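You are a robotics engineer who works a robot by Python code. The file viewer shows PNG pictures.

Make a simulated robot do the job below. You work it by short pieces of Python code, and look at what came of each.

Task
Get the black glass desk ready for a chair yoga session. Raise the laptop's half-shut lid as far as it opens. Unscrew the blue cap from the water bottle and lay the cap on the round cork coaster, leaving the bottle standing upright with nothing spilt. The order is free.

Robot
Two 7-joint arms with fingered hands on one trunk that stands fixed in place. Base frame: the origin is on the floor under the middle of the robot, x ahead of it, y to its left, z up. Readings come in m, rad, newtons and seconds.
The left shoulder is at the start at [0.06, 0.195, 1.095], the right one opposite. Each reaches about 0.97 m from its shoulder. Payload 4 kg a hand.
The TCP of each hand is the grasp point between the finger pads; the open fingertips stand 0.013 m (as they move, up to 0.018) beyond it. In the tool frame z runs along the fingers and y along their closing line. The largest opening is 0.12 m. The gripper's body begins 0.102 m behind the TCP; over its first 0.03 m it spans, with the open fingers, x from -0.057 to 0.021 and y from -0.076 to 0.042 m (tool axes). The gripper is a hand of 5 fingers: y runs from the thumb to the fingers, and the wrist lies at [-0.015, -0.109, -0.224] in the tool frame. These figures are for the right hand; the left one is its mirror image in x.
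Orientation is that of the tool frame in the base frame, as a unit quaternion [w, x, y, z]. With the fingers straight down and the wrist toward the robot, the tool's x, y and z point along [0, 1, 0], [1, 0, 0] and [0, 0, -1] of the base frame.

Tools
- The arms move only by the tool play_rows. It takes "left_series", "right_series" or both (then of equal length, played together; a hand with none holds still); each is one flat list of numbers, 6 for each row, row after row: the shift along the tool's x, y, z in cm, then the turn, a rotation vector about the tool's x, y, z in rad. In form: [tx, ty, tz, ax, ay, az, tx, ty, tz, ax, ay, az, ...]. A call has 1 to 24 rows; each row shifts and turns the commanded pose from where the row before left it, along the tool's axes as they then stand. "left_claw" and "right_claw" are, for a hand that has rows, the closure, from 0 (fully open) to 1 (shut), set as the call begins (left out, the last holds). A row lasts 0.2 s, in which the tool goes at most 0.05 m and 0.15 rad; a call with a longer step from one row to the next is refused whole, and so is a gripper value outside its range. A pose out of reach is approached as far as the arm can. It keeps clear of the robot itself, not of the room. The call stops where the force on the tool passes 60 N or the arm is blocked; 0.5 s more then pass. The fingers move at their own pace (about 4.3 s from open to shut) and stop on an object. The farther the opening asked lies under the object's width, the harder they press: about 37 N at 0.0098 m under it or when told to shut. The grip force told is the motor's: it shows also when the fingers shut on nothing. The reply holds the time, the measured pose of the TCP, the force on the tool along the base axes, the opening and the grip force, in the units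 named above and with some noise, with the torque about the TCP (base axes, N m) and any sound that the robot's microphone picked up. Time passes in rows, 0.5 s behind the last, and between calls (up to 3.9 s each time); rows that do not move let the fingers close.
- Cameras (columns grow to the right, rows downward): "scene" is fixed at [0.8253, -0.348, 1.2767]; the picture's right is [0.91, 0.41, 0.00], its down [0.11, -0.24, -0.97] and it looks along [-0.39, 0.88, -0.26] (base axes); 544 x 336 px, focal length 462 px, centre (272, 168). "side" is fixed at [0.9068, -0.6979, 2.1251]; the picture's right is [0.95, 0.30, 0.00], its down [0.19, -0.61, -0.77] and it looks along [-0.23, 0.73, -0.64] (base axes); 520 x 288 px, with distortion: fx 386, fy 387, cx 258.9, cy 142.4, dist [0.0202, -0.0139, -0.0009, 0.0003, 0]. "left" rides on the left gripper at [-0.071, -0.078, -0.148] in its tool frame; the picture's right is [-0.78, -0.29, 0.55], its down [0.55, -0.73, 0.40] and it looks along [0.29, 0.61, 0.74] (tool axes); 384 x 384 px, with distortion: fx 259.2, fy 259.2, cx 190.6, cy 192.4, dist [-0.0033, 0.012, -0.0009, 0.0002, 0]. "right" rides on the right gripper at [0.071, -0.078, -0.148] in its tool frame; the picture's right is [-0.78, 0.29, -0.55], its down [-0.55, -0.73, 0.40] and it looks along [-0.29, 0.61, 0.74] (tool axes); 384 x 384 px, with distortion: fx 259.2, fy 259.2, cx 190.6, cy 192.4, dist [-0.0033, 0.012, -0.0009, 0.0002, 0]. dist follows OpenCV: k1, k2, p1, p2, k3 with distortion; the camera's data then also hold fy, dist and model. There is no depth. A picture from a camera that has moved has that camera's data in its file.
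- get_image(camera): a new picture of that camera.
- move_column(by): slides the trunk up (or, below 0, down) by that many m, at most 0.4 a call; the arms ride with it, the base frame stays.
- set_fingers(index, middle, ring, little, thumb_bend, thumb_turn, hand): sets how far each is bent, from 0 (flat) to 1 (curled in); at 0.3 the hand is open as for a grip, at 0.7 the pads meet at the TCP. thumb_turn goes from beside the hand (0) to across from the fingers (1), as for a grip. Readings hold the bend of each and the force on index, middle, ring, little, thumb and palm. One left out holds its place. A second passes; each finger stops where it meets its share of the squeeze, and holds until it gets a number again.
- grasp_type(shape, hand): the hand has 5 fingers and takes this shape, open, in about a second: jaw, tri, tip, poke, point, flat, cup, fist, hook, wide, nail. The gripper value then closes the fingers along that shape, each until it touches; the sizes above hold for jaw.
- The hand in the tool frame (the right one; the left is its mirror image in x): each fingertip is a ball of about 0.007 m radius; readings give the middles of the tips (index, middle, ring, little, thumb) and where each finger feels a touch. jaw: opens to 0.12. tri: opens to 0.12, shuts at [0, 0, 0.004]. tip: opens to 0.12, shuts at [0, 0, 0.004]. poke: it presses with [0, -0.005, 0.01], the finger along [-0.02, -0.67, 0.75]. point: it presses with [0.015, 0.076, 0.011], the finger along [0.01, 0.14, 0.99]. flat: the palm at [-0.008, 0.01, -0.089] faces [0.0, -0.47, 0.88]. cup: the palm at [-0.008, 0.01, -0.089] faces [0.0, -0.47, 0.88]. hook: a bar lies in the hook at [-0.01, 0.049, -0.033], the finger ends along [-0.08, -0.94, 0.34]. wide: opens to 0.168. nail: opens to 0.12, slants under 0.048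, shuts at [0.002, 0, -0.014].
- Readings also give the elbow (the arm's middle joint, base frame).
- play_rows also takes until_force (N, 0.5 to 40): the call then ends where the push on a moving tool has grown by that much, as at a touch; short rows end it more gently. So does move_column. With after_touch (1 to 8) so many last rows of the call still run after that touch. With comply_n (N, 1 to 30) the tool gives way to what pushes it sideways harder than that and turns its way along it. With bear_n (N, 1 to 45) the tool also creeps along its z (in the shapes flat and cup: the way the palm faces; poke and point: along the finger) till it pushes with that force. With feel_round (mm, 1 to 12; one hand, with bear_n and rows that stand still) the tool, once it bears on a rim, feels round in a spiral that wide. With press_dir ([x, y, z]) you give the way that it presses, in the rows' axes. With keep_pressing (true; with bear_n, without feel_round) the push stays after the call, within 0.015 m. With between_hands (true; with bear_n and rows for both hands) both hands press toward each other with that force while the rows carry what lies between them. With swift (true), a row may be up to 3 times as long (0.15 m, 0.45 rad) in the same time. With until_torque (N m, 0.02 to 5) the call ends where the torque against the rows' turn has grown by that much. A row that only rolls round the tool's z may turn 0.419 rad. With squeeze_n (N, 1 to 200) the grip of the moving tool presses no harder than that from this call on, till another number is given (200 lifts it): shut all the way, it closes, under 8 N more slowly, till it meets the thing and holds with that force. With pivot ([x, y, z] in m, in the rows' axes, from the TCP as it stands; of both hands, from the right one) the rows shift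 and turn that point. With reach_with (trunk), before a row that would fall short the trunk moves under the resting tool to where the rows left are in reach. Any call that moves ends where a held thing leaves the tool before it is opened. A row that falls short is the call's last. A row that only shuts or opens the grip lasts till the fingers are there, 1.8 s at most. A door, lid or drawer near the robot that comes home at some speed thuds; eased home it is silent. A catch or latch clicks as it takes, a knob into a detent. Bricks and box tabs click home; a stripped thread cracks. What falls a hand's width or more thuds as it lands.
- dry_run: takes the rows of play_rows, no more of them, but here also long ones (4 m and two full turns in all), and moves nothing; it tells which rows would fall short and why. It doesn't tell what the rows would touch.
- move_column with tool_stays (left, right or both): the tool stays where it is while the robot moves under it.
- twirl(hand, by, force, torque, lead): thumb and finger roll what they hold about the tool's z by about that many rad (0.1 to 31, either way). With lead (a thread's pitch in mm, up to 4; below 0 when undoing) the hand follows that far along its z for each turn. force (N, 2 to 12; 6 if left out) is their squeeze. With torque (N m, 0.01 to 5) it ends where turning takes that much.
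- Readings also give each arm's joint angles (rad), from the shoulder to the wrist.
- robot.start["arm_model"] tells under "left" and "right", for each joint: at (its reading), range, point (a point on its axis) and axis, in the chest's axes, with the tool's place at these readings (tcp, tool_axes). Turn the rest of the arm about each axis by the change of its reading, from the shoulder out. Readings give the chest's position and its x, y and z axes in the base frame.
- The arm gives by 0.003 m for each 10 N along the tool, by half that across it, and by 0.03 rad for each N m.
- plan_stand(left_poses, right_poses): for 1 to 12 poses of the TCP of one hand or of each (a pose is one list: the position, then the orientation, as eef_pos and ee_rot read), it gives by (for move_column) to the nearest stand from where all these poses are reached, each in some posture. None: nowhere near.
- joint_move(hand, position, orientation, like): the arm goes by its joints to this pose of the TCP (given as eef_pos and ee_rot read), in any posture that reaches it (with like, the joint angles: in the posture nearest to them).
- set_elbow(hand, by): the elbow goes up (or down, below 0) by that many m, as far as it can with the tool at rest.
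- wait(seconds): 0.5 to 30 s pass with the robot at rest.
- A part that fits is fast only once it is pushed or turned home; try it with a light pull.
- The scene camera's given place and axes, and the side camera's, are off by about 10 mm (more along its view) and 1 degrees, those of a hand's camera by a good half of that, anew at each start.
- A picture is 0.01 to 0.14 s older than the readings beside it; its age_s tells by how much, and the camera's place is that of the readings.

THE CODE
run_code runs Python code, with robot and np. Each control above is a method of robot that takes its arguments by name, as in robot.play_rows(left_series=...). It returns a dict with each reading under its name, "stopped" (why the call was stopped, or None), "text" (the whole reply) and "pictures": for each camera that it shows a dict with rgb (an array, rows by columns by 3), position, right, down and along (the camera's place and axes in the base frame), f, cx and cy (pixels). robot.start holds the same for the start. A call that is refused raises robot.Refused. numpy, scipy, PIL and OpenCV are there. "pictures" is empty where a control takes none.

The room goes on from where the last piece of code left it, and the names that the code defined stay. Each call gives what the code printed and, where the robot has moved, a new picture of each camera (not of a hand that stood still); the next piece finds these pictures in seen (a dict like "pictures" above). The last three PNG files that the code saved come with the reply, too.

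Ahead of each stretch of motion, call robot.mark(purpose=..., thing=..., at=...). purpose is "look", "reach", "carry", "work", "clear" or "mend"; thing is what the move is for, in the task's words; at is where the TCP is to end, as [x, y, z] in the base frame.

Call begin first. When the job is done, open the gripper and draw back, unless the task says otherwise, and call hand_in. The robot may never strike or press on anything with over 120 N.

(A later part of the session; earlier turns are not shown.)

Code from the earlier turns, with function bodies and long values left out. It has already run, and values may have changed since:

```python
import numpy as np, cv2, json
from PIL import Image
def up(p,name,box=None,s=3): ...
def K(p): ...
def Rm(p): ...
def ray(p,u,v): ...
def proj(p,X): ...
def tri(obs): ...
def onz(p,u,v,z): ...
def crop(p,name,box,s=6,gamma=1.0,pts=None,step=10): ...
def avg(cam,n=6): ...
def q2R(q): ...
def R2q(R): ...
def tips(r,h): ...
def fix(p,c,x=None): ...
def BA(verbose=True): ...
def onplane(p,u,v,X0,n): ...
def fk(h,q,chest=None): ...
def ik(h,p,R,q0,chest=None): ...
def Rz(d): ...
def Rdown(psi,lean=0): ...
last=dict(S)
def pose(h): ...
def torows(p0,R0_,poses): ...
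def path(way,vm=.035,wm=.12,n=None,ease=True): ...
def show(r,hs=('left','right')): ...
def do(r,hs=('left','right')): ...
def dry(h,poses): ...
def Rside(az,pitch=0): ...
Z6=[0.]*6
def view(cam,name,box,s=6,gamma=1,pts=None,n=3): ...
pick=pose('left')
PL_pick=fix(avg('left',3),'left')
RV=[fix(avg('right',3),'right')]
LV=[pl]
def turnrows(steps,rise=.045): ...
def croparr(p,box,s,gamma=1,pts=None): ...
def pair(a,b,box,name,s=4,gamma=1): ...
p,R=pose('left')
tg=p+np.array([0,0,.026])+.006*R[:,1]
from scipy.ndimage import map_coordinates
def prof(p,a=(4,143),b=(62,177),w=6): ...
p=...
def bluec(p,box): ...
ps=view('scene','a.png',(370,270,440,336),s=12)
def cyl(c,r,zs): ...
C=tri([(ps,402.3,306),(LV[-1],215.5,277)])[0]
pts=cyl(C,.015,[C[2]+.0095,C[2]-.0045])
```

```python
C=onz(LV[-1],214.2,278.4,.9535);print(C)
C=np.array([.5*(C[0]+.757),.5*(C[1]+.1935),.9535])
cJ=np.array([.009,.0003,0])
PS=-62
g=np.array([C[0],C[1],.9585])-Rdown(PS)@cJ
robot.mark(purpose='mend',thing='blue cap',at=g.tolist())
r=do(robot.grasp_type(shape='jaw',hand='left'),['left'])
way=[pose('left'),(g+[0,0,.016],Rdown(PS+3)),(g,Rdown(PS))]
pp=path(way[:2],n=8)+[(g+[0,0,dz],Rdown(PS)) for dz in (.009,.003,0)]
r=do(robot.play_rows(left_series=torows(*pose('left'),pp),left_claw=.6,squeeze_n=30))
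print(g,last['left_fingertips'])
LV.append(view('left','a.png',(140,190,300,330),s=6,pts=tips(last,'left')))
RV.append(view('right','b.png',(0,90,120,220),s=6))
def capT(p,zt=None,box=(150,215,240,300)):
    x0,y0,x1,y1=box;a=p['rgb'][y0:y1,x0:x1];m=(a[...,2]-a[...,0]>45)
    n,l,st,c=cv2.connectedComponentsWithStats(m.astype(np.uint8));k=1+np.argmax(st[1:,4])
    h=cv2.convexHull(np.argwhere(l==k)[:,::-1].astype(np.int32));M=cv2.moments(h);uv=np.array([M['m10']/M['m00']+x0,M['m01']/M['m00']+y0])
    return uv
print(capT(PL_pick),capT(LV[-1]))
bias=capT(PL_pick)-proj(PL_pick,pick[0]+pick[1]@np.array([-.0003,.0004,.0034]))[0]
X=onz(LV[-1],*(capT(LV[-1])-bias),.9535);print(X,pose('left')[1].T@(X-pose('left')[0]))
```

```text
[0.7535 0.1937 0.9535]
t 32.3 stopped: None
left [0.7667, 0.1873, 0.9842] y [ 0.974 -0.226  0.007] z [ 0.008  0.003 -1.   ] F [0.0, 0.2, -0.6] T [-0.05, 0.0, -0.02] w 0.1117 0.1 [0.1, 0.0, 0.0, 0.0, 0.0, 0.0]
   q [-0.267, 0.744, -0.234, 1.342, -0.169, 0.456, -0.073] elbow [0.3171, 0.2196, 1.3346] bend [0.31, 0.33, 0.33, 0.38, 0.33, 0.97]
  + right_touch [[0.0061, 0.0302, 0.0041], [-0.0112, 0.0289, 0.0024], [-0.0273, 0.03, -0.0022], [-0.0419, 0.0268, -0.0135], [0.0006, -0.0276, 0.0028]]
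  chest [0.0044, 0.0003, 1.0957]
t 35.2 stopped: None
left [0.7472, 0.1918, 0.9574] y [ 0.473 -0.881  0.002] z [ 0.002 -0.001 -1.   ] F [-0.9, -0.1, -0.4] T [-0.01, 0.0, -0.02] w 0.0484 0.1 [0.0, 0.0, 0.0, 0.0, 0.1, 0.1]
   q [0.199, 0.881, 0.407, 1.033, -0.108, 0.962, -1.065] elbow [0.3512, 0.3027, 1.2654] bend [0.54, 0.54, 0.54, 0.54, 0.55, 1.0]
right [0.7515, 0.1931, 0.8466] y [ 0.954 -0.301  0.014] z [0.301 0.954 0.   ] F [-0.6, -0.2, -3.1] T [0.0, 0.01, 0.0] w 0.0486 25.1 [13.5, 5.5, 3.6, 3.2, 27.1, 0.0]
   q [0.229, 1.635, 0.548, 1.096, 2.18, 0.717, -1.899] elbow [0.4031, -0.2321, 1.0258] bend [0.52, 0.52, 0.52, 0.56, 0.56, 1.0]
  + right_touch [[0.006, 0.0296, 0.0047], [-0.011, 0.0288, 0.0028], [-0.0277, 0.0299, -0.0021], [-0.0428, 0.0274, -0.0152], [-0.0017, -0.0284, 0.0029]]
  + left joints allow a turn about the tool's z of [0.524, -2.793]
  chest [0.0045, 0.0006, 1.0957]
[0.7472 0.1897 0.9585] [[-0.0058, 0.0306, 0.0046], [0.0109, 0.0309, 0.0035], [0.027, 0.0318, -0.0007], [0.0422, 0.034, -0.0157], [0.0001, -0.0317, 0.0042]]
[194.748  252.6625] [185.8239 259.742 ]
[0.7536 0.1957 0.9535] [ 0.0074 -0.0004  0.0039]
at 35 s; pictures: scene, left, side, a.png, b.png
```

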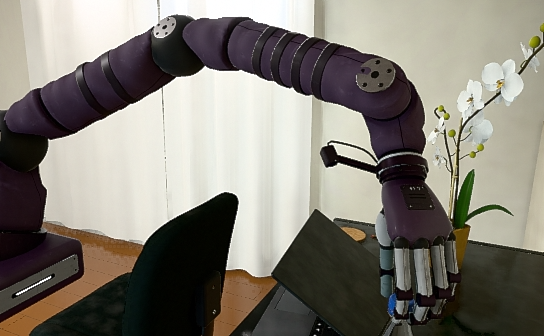

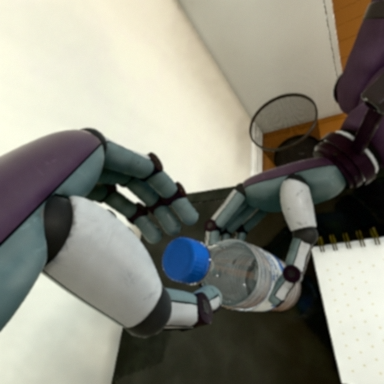

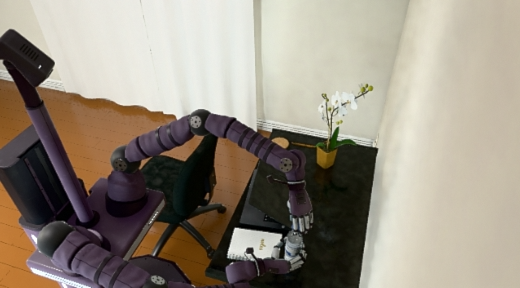

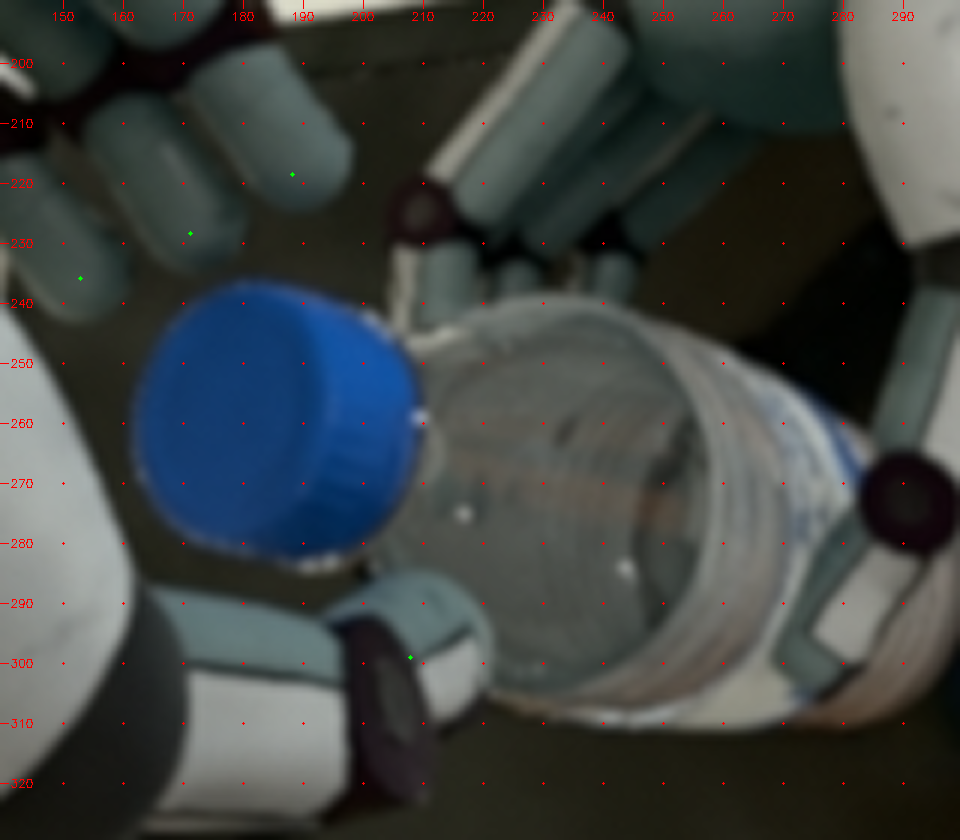

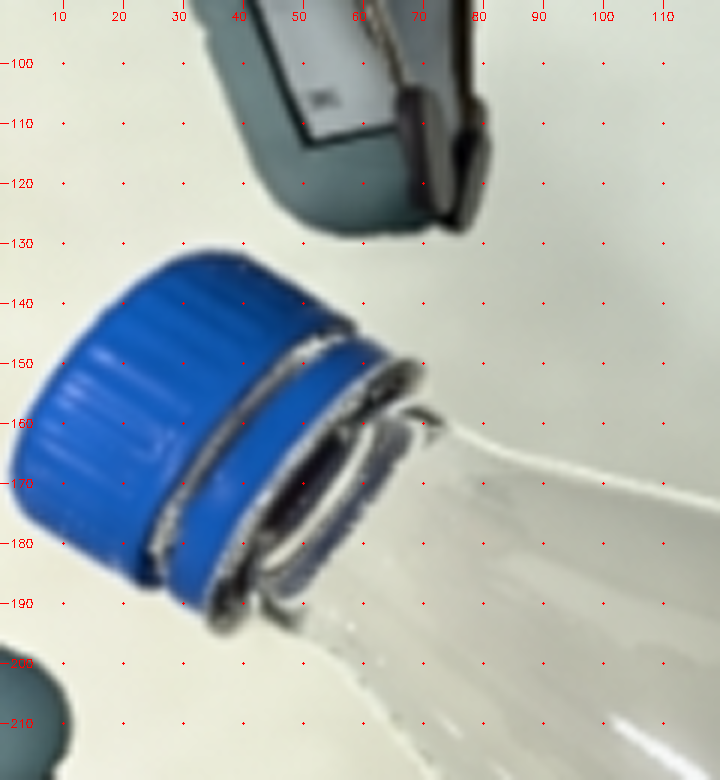

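```python
r=do(robot.play_rows(left_series=[-.15,0,-.06,0,0,0]+Z6*7,left_claw=1,squeeze_n=30))
print(last['left_fingertips'])
def look():
    LV.append(fix(avg('left',3),'left'));RV.append(fix(avg('right',3),'right'));ps=fix(avg('scene',3),'scene')
    Image.fromarray(np.hstack([croparr(LV[-1],(135,195,245,315),6,.8),croparr(RV[-1],(0,100,100,220),6),croparr(ps,(365,216,455,336),6,.7)])).save('a.png')
look()
```

```text
t 37.4 stopped: None
left [0.7446, 0.1901, 0.9576] y [ 0.473 -0.881  0.002] z [ 0.    -0.002 -1.   ] F [-1.0, 0.1, -0.5] T [0.0, 0.07, -0.02] w 0.0151 21.1 [5.3, 6.7, 6.5, 0.0, 14.6, 0.1]
   q [0.197, 0.878, 0.407, 1.042, -0.106, 0.958, -1.063] elbow [0.3504, 0.3035, 1.2657] bend [0.71, 0.63, 0.68, 0.69, 0.65, 1.0]
right [0.7518, 0.1932, 0.8469] y [ 0.954 -0.301  0.014] z [0.301 0.954 0.   ] F [0.0, 0.1, -3.2] T [-0.07, 0.05, 0.0] w 0.0486 25.4 [14.3, 5.3, 3.2, 3.4, 26.2, 0.0]
   q [0.229, 1.634, 0.548, 1.096, 2.182, 0.714, -1.899] elbow [0.3986, -0.2318, 1.0238] bend [0.52, 0.52, 0.52, 0.56, 0.55, 1.0]
  + left_mean force [-0.3, -0.22, 0.08]
  + left_touch [[-0.0013, 0.0044, 0.0038], [0.0108, 0.0133, 0.0033], [0.0253, 0.0093, -0.0005], None, [0.0006, -0.0104, 0.0026]]
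  + right_mean force [0.25, 0.27, -3.42]
  + right_touch [[0.006, 0.0309, 0.0037], [-0.0103, 0.0296, 0.0027], [-0.0278, 0.0295, -0.0023], [-0.0417, 0.0282, -0.0153], [-0.0008, -0.0283, 0.0037]]
  + left joints allow a turn about the tool's z of [0.524, -2.793]
  chest [0.0045, 0.0006, 1.0957]
[[-0.0067, 0.0045, 0.0034], [0.0112, 0.0185, 0.0037], [0.0278, 0.0107, 0.0007], [0.0432, 0.0112, -0.0148], [-0.0043, -0.0126, 0.0019]]
at 37 s; pictures: scene, left, side, a.png
```

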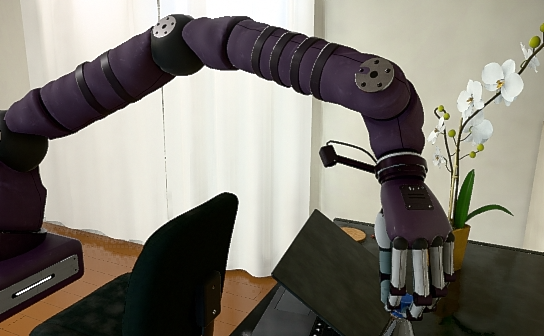

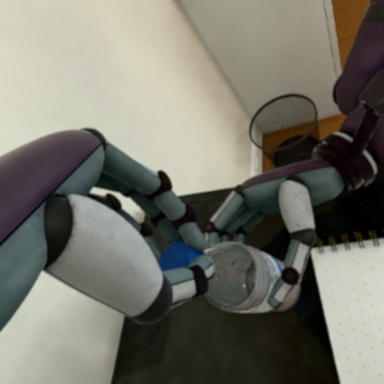

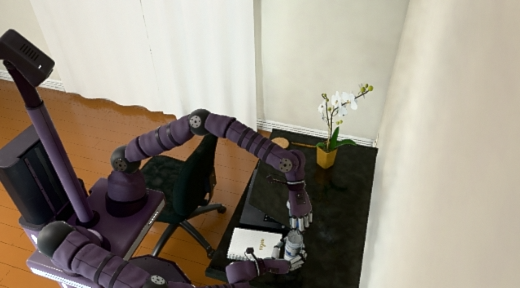

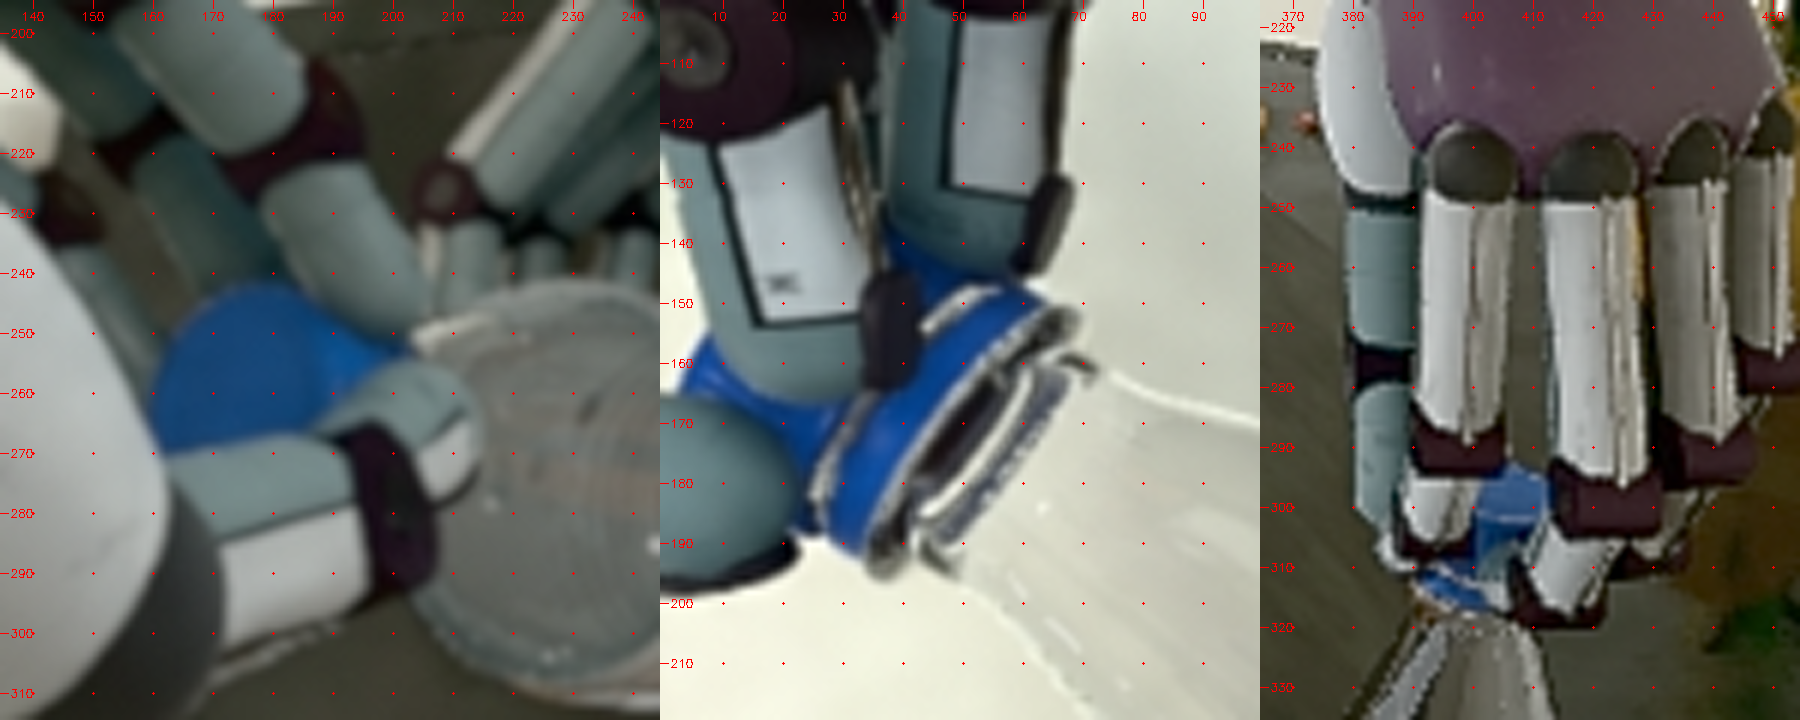

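```python
robot.mark(purpose='work',thing='blue cap',at=pose('left')[0].tolist())
r=do(robot.play_rows(left_series=turnrows([.08,.12,.12,.12,.1]),pivot=[.012,-.0005,0]))
print(last['left_fingertips']);look()
```

```text
t 39.1 stopped: None
left [0.7522, 0.1843, 0.9599] y [ 0.856 -0.518  0.004] z [ 0.001 -0.006 -1.   ] F [1.8, -3.3, 0.5] T [-0.04, 0.05, -0.02] w 0.0011 30.6 [0.0, 2.7, 1.8, 0.0, 0.0, 0.0]
   q [-0.017, 0.737, 0.077, 1.326, -0.115, 0.534, -0.501] elbow [0.3225, 0.2692, 1.3205] bend [0.71, 0.7, 0.69, 0.71, 0.69, 1.0]
right [0.751, 0.1956, 0.8463] y [ 0.954 -0.299  0.024] z [ 0.299  0.954 -0.009] F [-1.6, 3.8, -1.0] T [-0.29, -0.12, 0.06] w 0.0484 25.0 [12.7, 5.1, 3.2, 4.7, 28.1, 0.1]
   q [0.223, 1.634, 0.546, 1.096, 2.183, 0.714, -1.909] elbow [0.406, -0.2307, 1.0259] bend [0.52, 0.52, 0.52, 0.55, 0.55, 1.0]
  + left_touch [None, [0.0127, 0.0027, 0.0027], [0.0261, 0.0048, -0.0015], None, None]
  + right_touch [[0.0056, 0.0299, 0.0042], [-0.0106, 0.0288, 0.0027], [-0.0272, 0.0293, -0.0016], [-0.0429, 0.0286, -0.0147], [-0.001, -0.0288, 0.0032]]
  + left joints allow a turn about the tool's z of [1.047, -2.269]
  chest [0.0042, 0.0005, 1.0958]
[[-0.0039, 0.0039, 0.0035], [0.0106, 0.007, 0.0019], [0.0264, 0.0093, -0.0009], [0.0428, 0.005, -0.0151], [-0.0007, -0.0026, 0.0015]]
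at 39 s; pictures: scene, left, side, a.png
```

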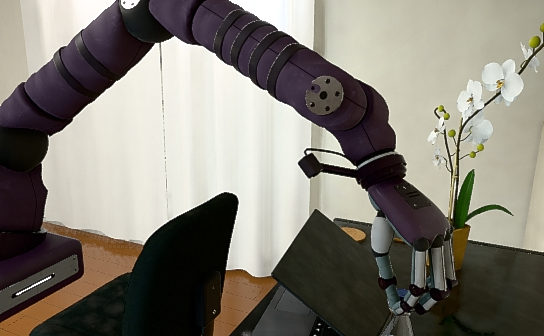

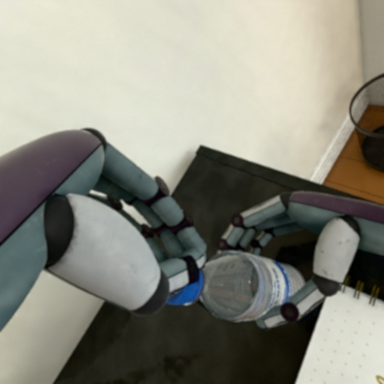

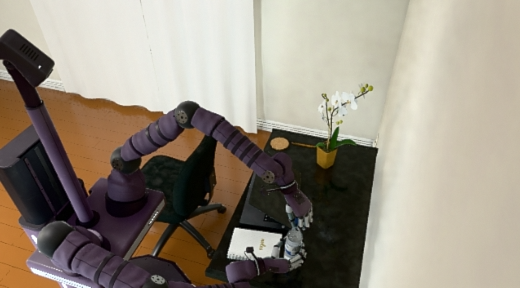

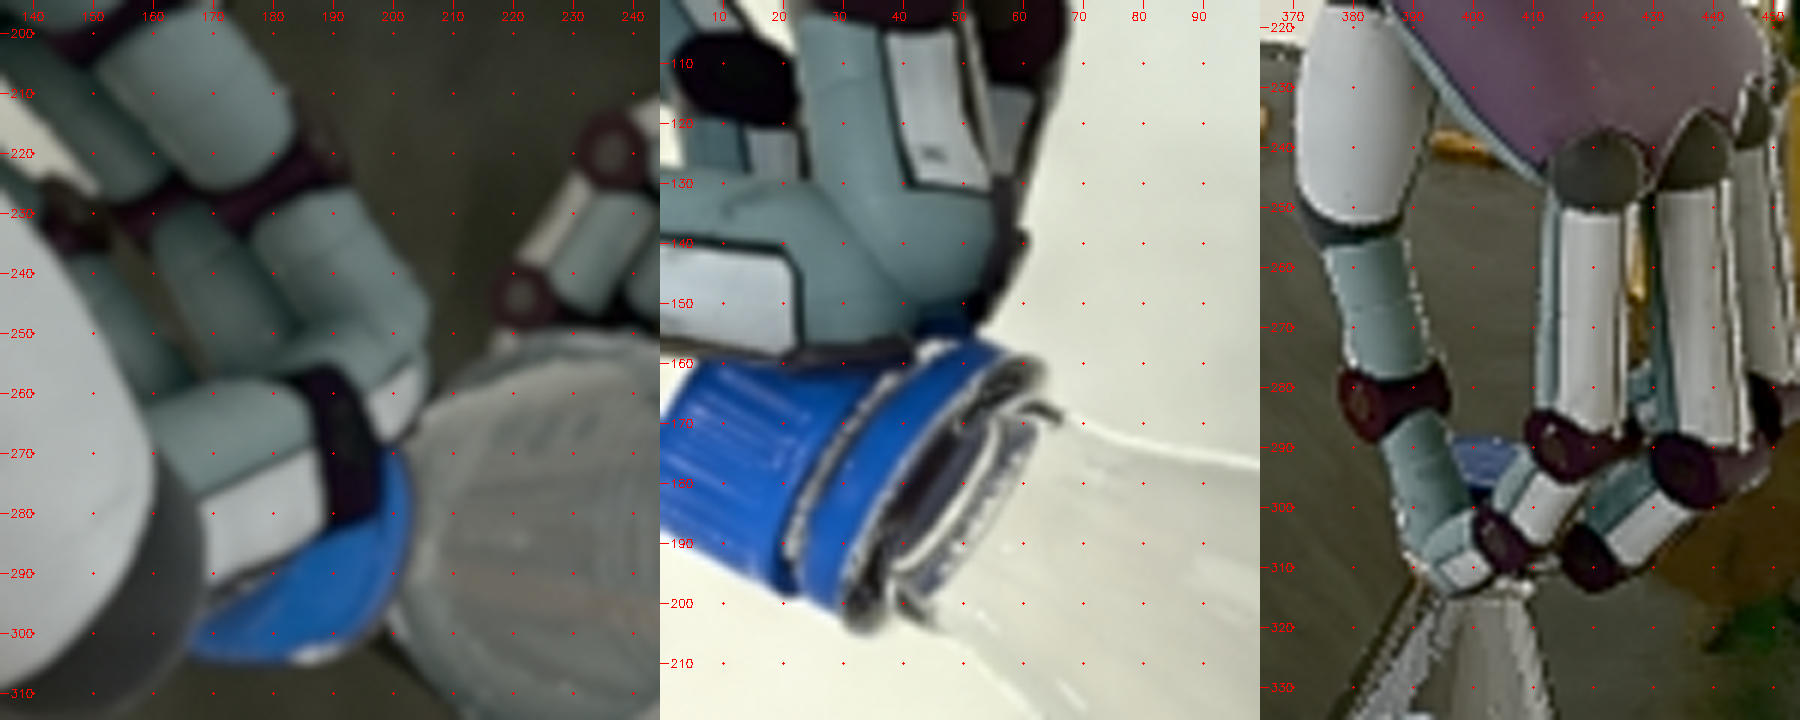

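```python
robot.mark(purpose='mend',thing='blue cap',at=pose('left')[0].tolist())
r=do(robot.play_rows(left_series=[-.3,0,0,0,0,0, -.3,0,0,0,0,0]+Z6*4+[.3,0,0,0,0,0]*2,left_claw=.5))
print(last['left_fingertips']);look()
X=onz(LV[-1],*(capT(LV[-1])-bias),.9535);print(X,pose('left')[1].T@(X-pose('left')[0]))
print(prof(RV[-1]))
pair(RV[3],RV[-1],(0,120,80,220),'b.png',9)
pair(PL_pick,LV[-1],(150,200,340,370),'c.png',4,.8)
```

```text
t 41.1 stopped: None
left [0.7508, 0.1847, 0.9606] y [ 0.856 -0.518  0.004] z [ 0.004 -0.003 -1.   ] F [0.4, 0.4, 0.2] T [-0.02, 0.01, 0.02] w 0.0615 0.0 [0.0, 0.0, 0.0, 0.0, 0.1, 0.1]
   q [-0.021, 0.735, 0.073, 1.332, -0.117, 0.531, -0.499] elbow [0.3225, 0.2707, 1.3214] bend [0.5, 0.5, 0.5, 0.5, 0.49, 1.0]
right [0.7516, 0.1938, 0.8458] y [ 0.954 -0.299  0.018] z [ 0.3    0.954 -0.002] F [-0.7, -0.5, -4.2] T [0.01, -0.03, 0.02] w 0.0484 25.3 [12.9, 5.2, 2.7, 2.4, 24.2, 0.1]
   q [0.229, 1.635, 0.548, 1.094, 2.18, 0.717, -1.899] elbow [0.4054, -0.233, 1.0244] bend [0.52, 0.52, 0.52, 0.55, 0.55, 1.0]
  + right_touch [[0.0056, 0.0296, 0.0039], [-0.0115, 0.0288, 0.0029], [-0.0263, 0.0304, -0.0005], [-0.0431, 0.0281, -0.0148], [0.0003, -0.0298, 0.0026]]
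  + left joints allow a turn about the tool's z of [1.047, -2.269]
  chest [0.0044, 0.0005, 1.0957]
[[-0.0061, 0.0367, 0.0042], [0.0114, 0.0376, 0.0045], [0.0288, 0.038, 0.0009], [0.0429, 0.0399, -0.0149], [-0.0004, -0.0375, 0.0023]]
[0.7505 0.1981 0.9535] [ 0.0114 -0.0072  0.0071]
[ 8.4 36.3 38.7 48.3]
at 41 s; pictures: scene, left, side, a.png, b.png, c.png
```

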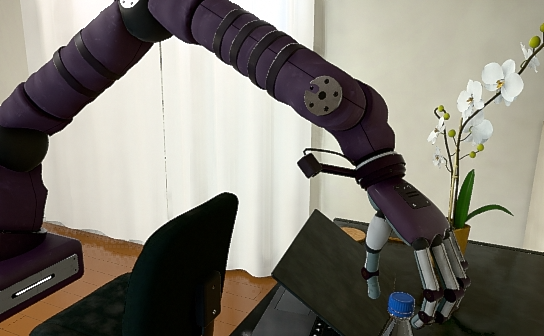

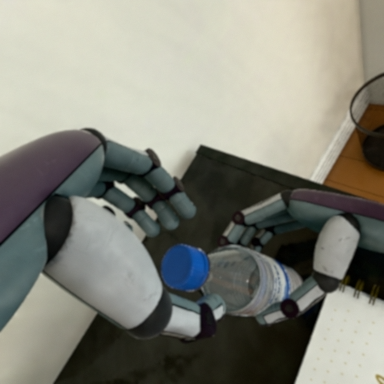

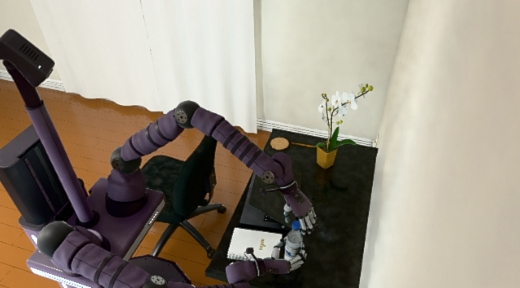

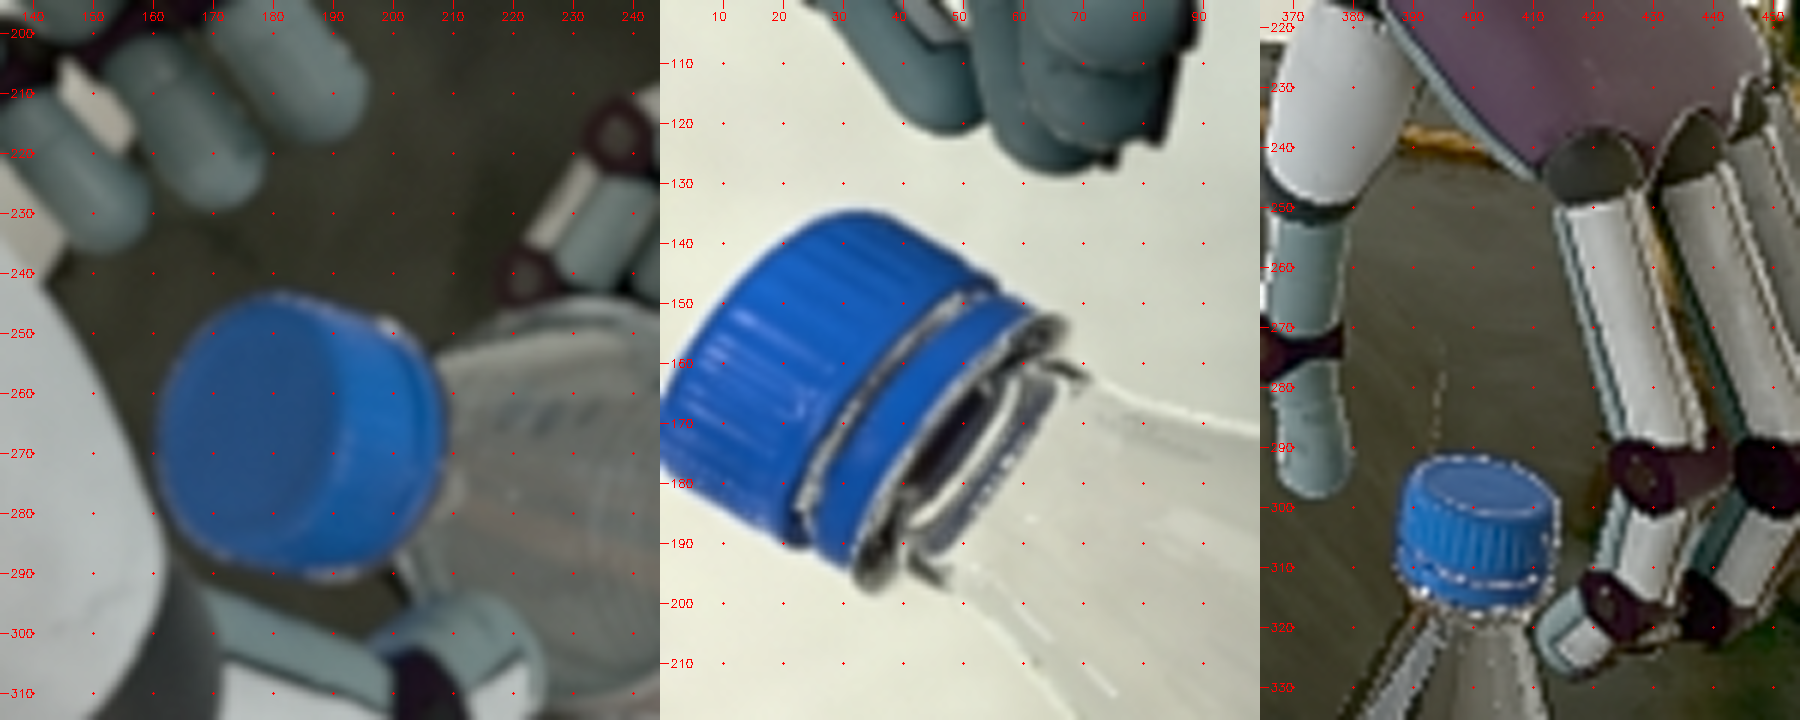

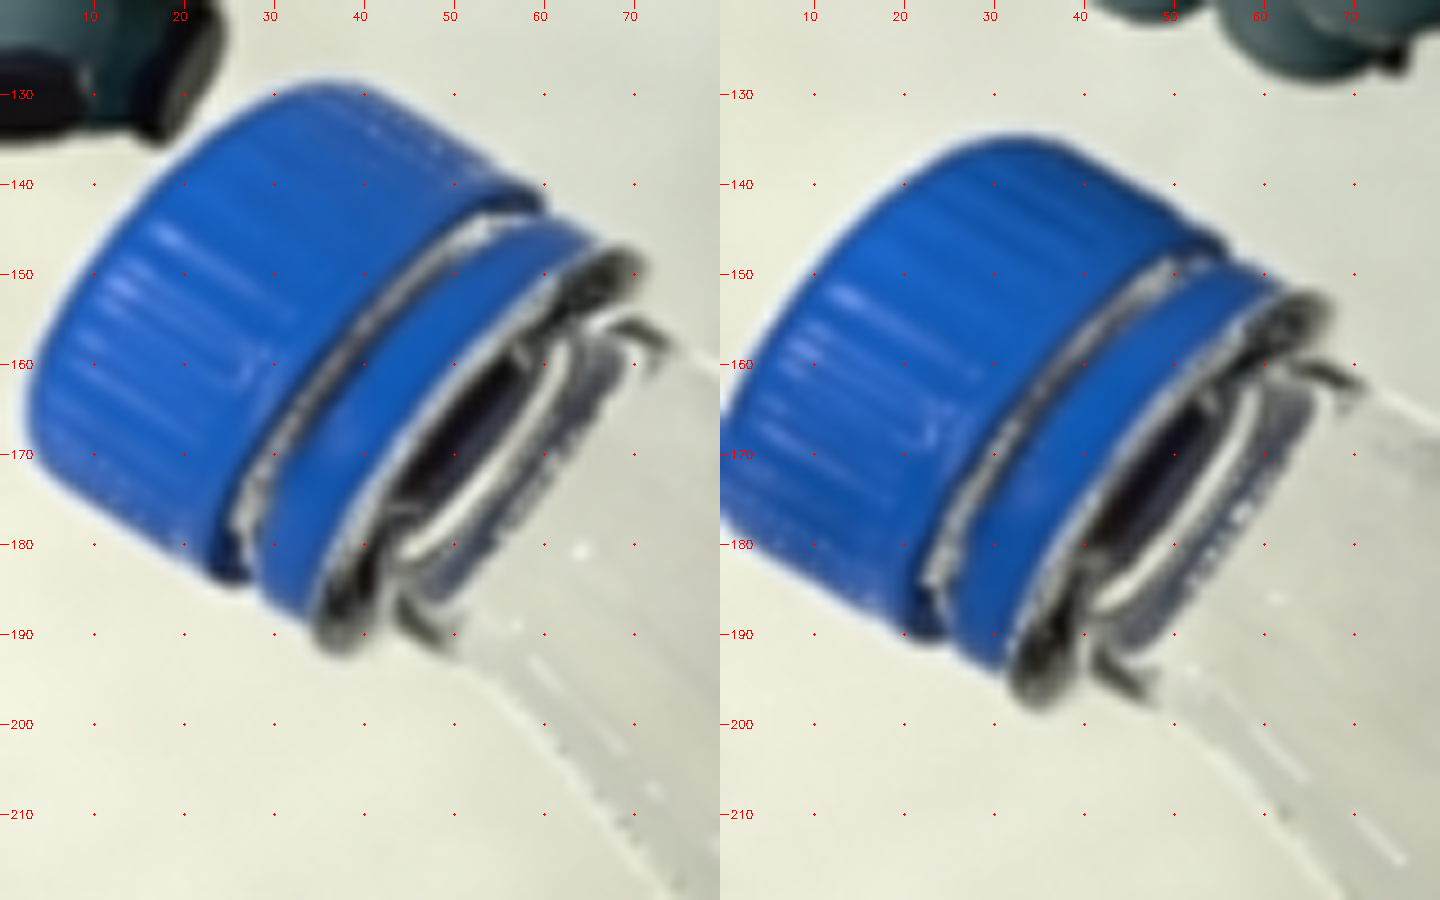

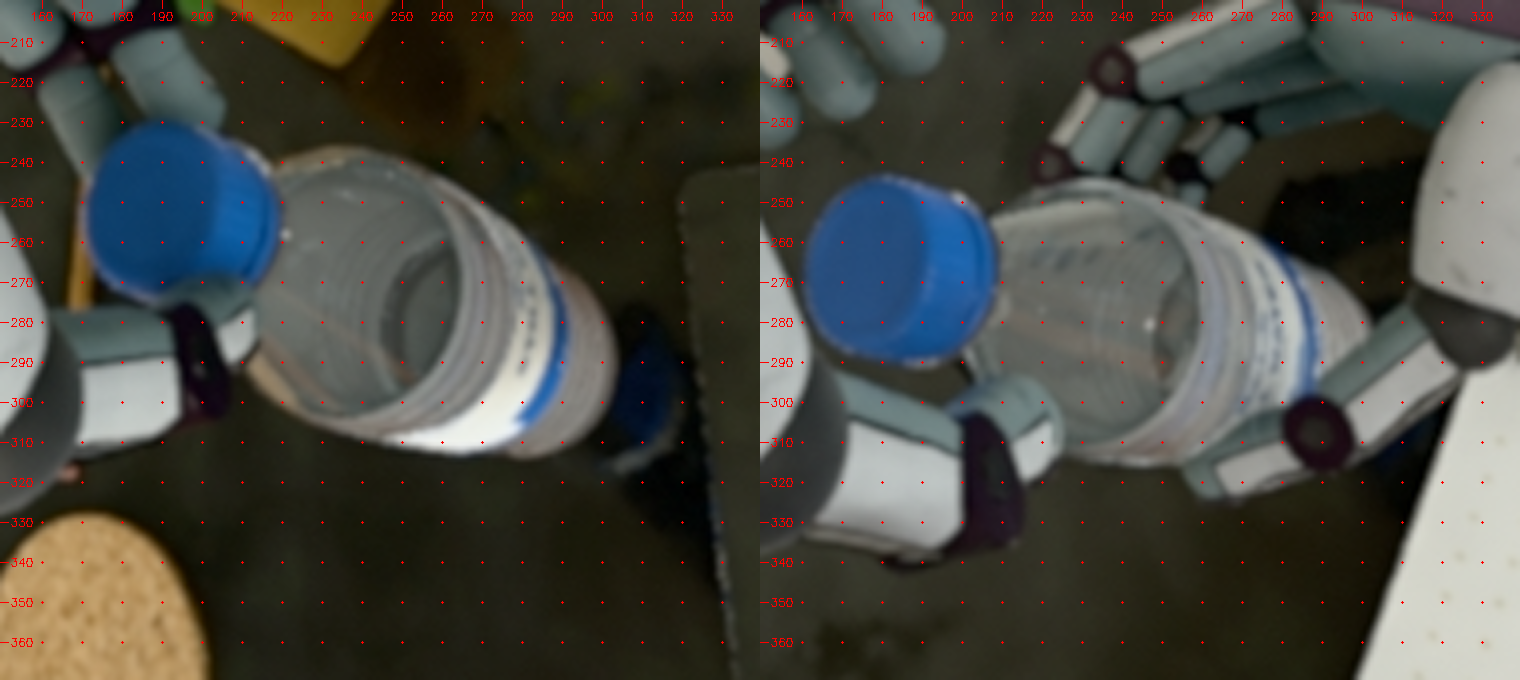

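```python
p,R=pose('left')
def psi(R): return np.degrees(np.arctan2(R[1,1],R[0,1]))
g=np.array([X[0],X[1],.9572])-R@np.array([.003,0,0])
robot.mark(purpose='mend',thing='blue cap',at=g.tolist())
r=do(robot.play_rows(left_series=torows(p,R,path([(p,R),(g,R)],n=3)),left_claw=.62),['left'])
look();X=onz(LV[-1],*(capT(LV[-1])-bias),.9535);ct=pose('left')[1].T@(X-pose('left')[0]);print(g,X,ct)
```

```text
t 42.2 stopped: None
left [0.7475, 0.1963, 0.9559] y [ 0.856 -0.518  0.003] z [ 0.002 -0.003 -1.   ] F [0.0, -0.6, 0.9] T [0.02, -0.03, 0.01] w 0.0422 0.1 [0.0, 0.0, 0.0, 0.0, 0.0, 0.0]
   q [0.009, 0.731, 0.086, 1.337, -0.11, 0.529, -0.525] elbow [0.3239, 0.2758, 1.3176] bend [0.57, 0.56, 0.55, 0.54, 0.56, 1.0]
  + right_touch [[0.0066, 0.0294, 0.0038], [-0.0104, 0.0288, 0.0038], [-0.0277, 0.0299, -0.0014], [-0.0425, 0.0271, -0.0143], [0.0012, -0.0276, 0.0023]]
  + left joints allow a turn about the tool's z of [1.047, -2.269]
  chest [0.0044, 0.0005, 1.0957]
[0.749  0.1956 0.9572] [0.7528 0.1959 0.9535] [0.0024 0.0047 0.0024]
at 42 s; pictures: scene, left, side, a.png
```

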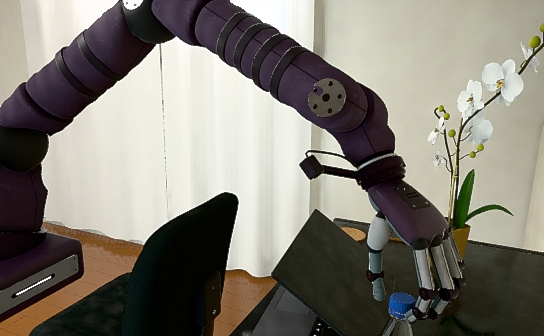

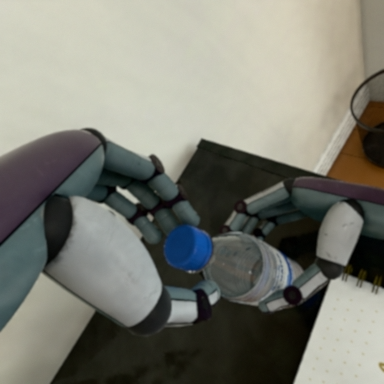

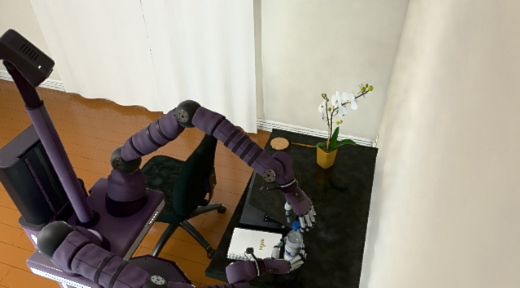

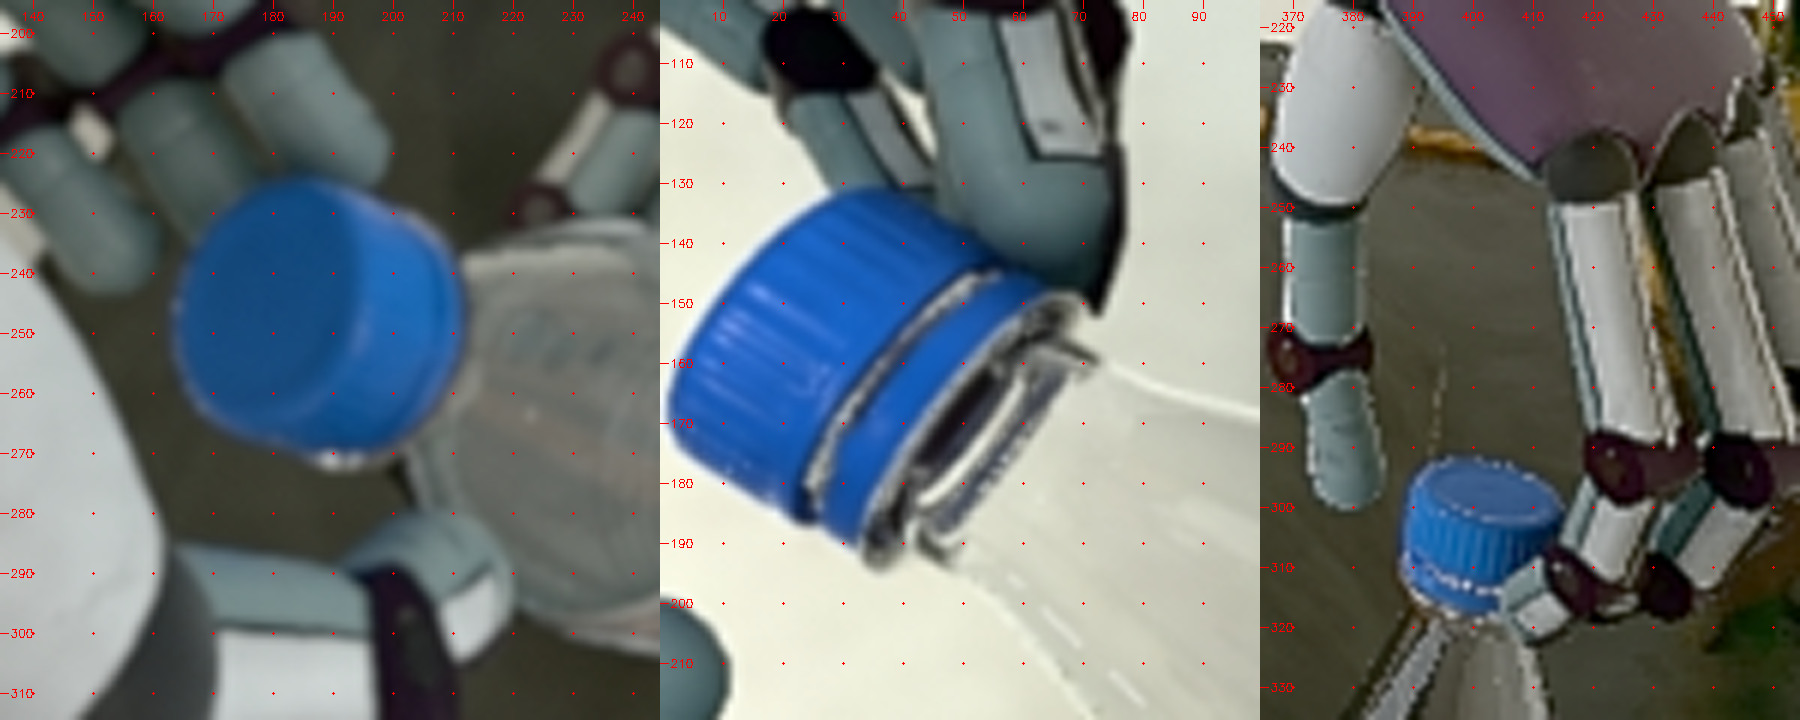

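```python
r=do(robot.play_rows(left_series=[0,.42,-.16,0,0,0]+Z6*8,left_claw=1,squeeze_n=34))
print(last['left_fingertips']);look()
X=onz(LV[-1],*(capT(LV[-1])-bias),.9535);print(X,pose('left')[1].T@(X-pose('left')[0]))
```

```text
t 44.2 stopped: None
left [0.7514, 0.1933, 0.9571] y [ 0.856 -0.518  0.004] z [ 0.004 -0.003 -1.   ] F [0.0, -0.3, 0.3] T [-0.03, -0.07, 0.04] w 0.0219 24.0 [10.6, 8.8, 0.0, 0.1, 18.9, 0.1]
   q [0.002, 0.738, 0.086, 1.321, -0.113, 0.536, -0.518] elbow [0.3233, 0.272, 1.3158] bend [0.63, 0.61, 0.66, 0.66, 0.63, 1.0]
right [0.7517, 0.1939, 0.8457] y [ 0.953 -0.303  0.016] z [ 0.304  0.953 -0.003] F [0.3, 1.2, -4.6] T [-0.01, 0.01, 0.01] w 0.0486 24.8 [13.6, 4.7, 2.8, 2.3, 24.6, 0.0]
   q [0.229, 1.635, 0.548, 1.096, 2.182, 0.717, -1.902] elbow [0.4054, -0.233, 1.0244] bend [0.52, 0.52, 0.52, 0.56, 0.55, 1.0]
  + left_mean force [0.51, -0.42, 0.08]
  + left_touch [[-0.0041, 0.015, 0.0045], [0.0099, 0.0175, 0.0051], None, None, [0.0012, -0.0134, 0.0029]]
  + right_mean force [-0.57, 0.41, -4.36]
  + right_touch [[0.0067, 0.0296, 0.0043], [-0.0114, 0.0297, 0.0031], [-0.0274, 0.0298, -0.0008], [-0.0422, 0.0266, -0.0137], [-0.0004, -0.0289, 0.0032]]
  + left joints allow a turn about the tool's z of [0.873, -2.269]
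  chest [0.0044, 0.0005, 1.0957]
[[-0.0071, 0.0189, 0.0044], [0.0117, 0.0208, 0.0054], [0.0269, 0.0138, -0.0001], [0.0427, 0.0159, -0.0142], [-0.0014, -0.0167, 0.003]]
[0.7545 0.1957 0.9535] [0.0037 0.0014 0.0036]
at 44 s; pictures: scene, left, side, a.png
```

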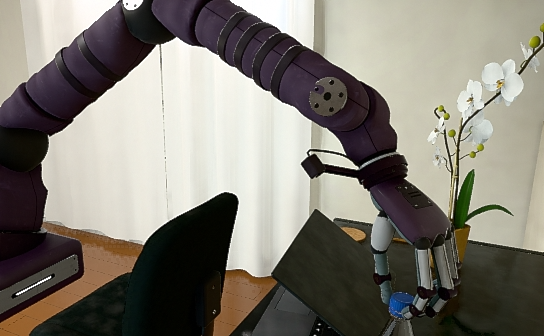

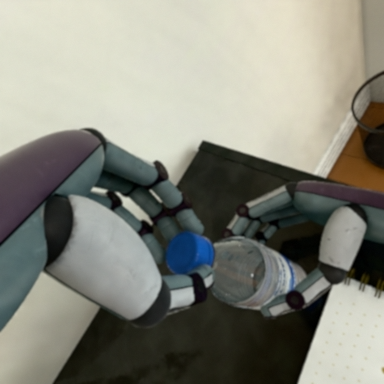

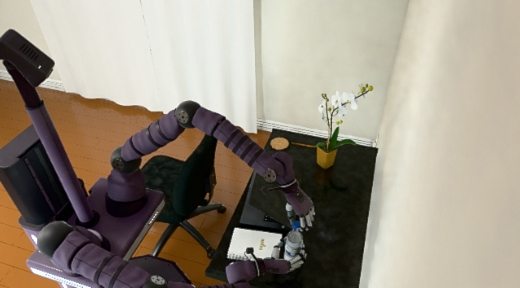

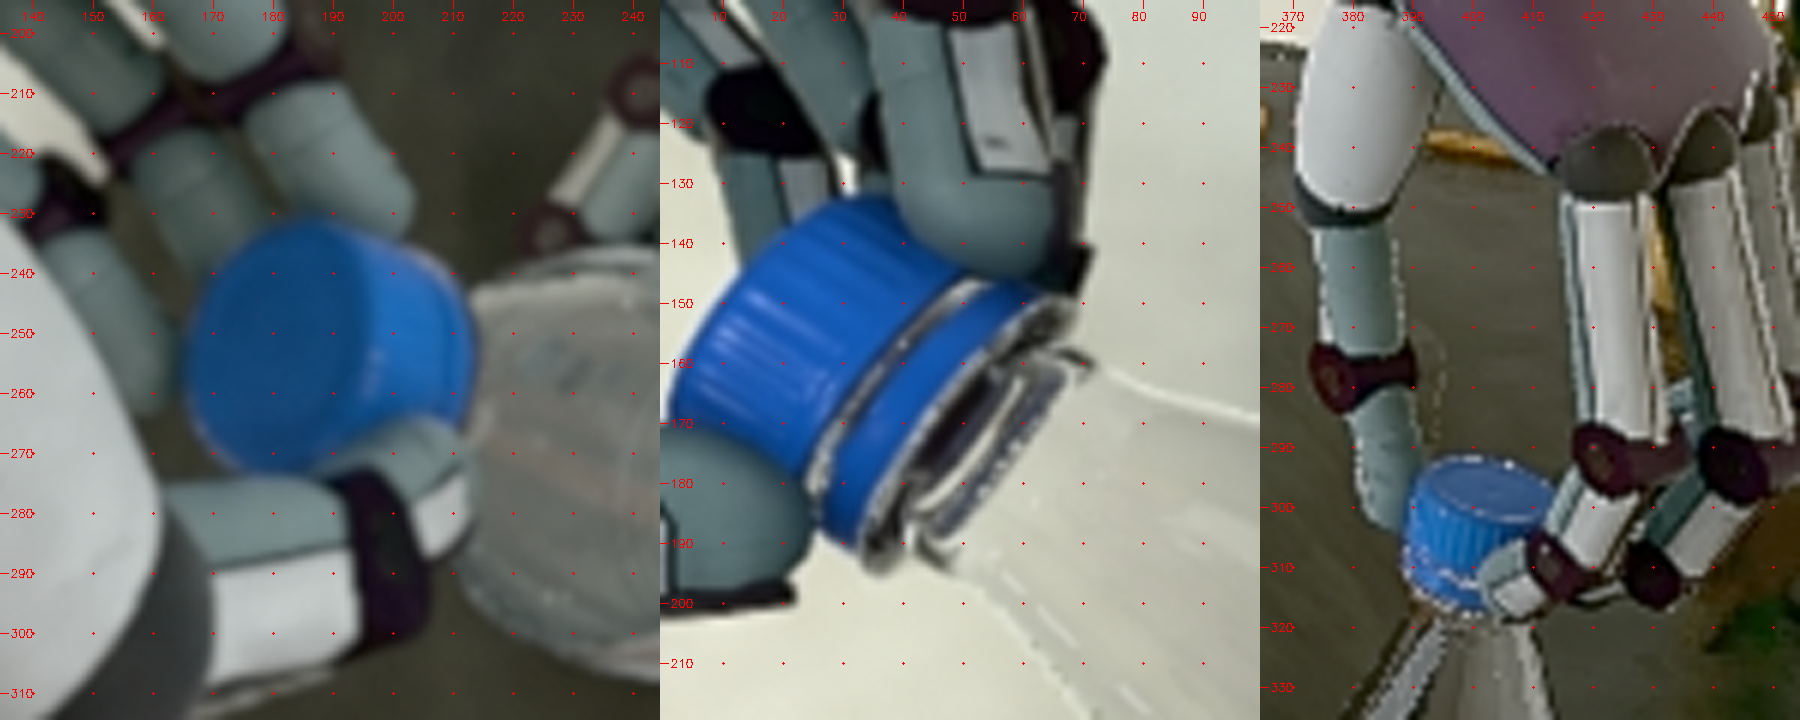

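```python
robot.mark(purpose='work',thing='blue cap',at=pose('left')[0].tolist())
def turn2(steps,sx=0,rise=.0): return [v for a in steps for v in (sx*a,0,-rise*a,0,0,-a)]
r=do(robot.play_rows(left_series=turn2([.07,.11,.12,.12,.1],sx=-1.2),pivot=[.007,.001,0]))
print(last['left_fingertips']);look()
```

```text
t 45.8 stopped: None
left [0.7529, 0.1864, 0.9575] y [ 1.    -0.028  0.004] z [ 0.004 -0.004 -1.   ] F [-1.4, 0.9, -1.5] T [0.02, 0.03, -0.41] w 0.0177 34.1 [17.7, 15.8, 4.5, 0.0, 30.9, 0.0]
   q [-0.45, 0.794, -0.482, 1.452, -0.133, 0.34, 0.173] elbow [0.316, 0.1717, 1.3395] bend [0.66, 0.59, 0.67, 0.66, 0.63, 1.0]
right [0.7511, 0.1938, 0.8463] y [ 0.957 -0.291  0.014] z [0.291 0.957 0.   ] F [0.2, 0.2, -4.9] T [0.06, 0.05, 0.44] w 0.0487 24.6 [15.3, 5.1, 3.9, 2.5, 23.9, 0.0]
   q [0.227, 1.632, 0.545, 1.089, 2.161, 0.71, -1.874] elbow [0.4057, -0.2326, 1.0227] bend [0.52, 0.52, 0.52, 0.55, 0.56, 1.0]
  + left_touch [[-0.0029, 0.0132, 0.0045], [0.0113, 0.0188, 0.0045], [0.0229, 0.011, 0.0], None, [0.008, -0.0129, 0.0032]]
  + right_touch [[0.0062, 0.0292, 0.0048], [-0.0101, 0.0289, 0.0049], [-0.0266, 0.0296, -0.001], [-0.0417, 0.028, -0.0141], [0.0017, -0.0286, 0.0027]]
  + left joints allow a turn about the tool's z of [1.396, -1.745]
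  chest [0.0044, 0.0003, 1.0957]
[[-0.0065, 0.0149, 0.0038], [0.0113, 0.0233, 0.006], [0.0269, 0.0138, -0.0001], [0.0427, 0.0159, -0.0142], [0.0078, -0.0174, 0.0037]]
at 46 s; pictures: scene, left, side, a.png
```

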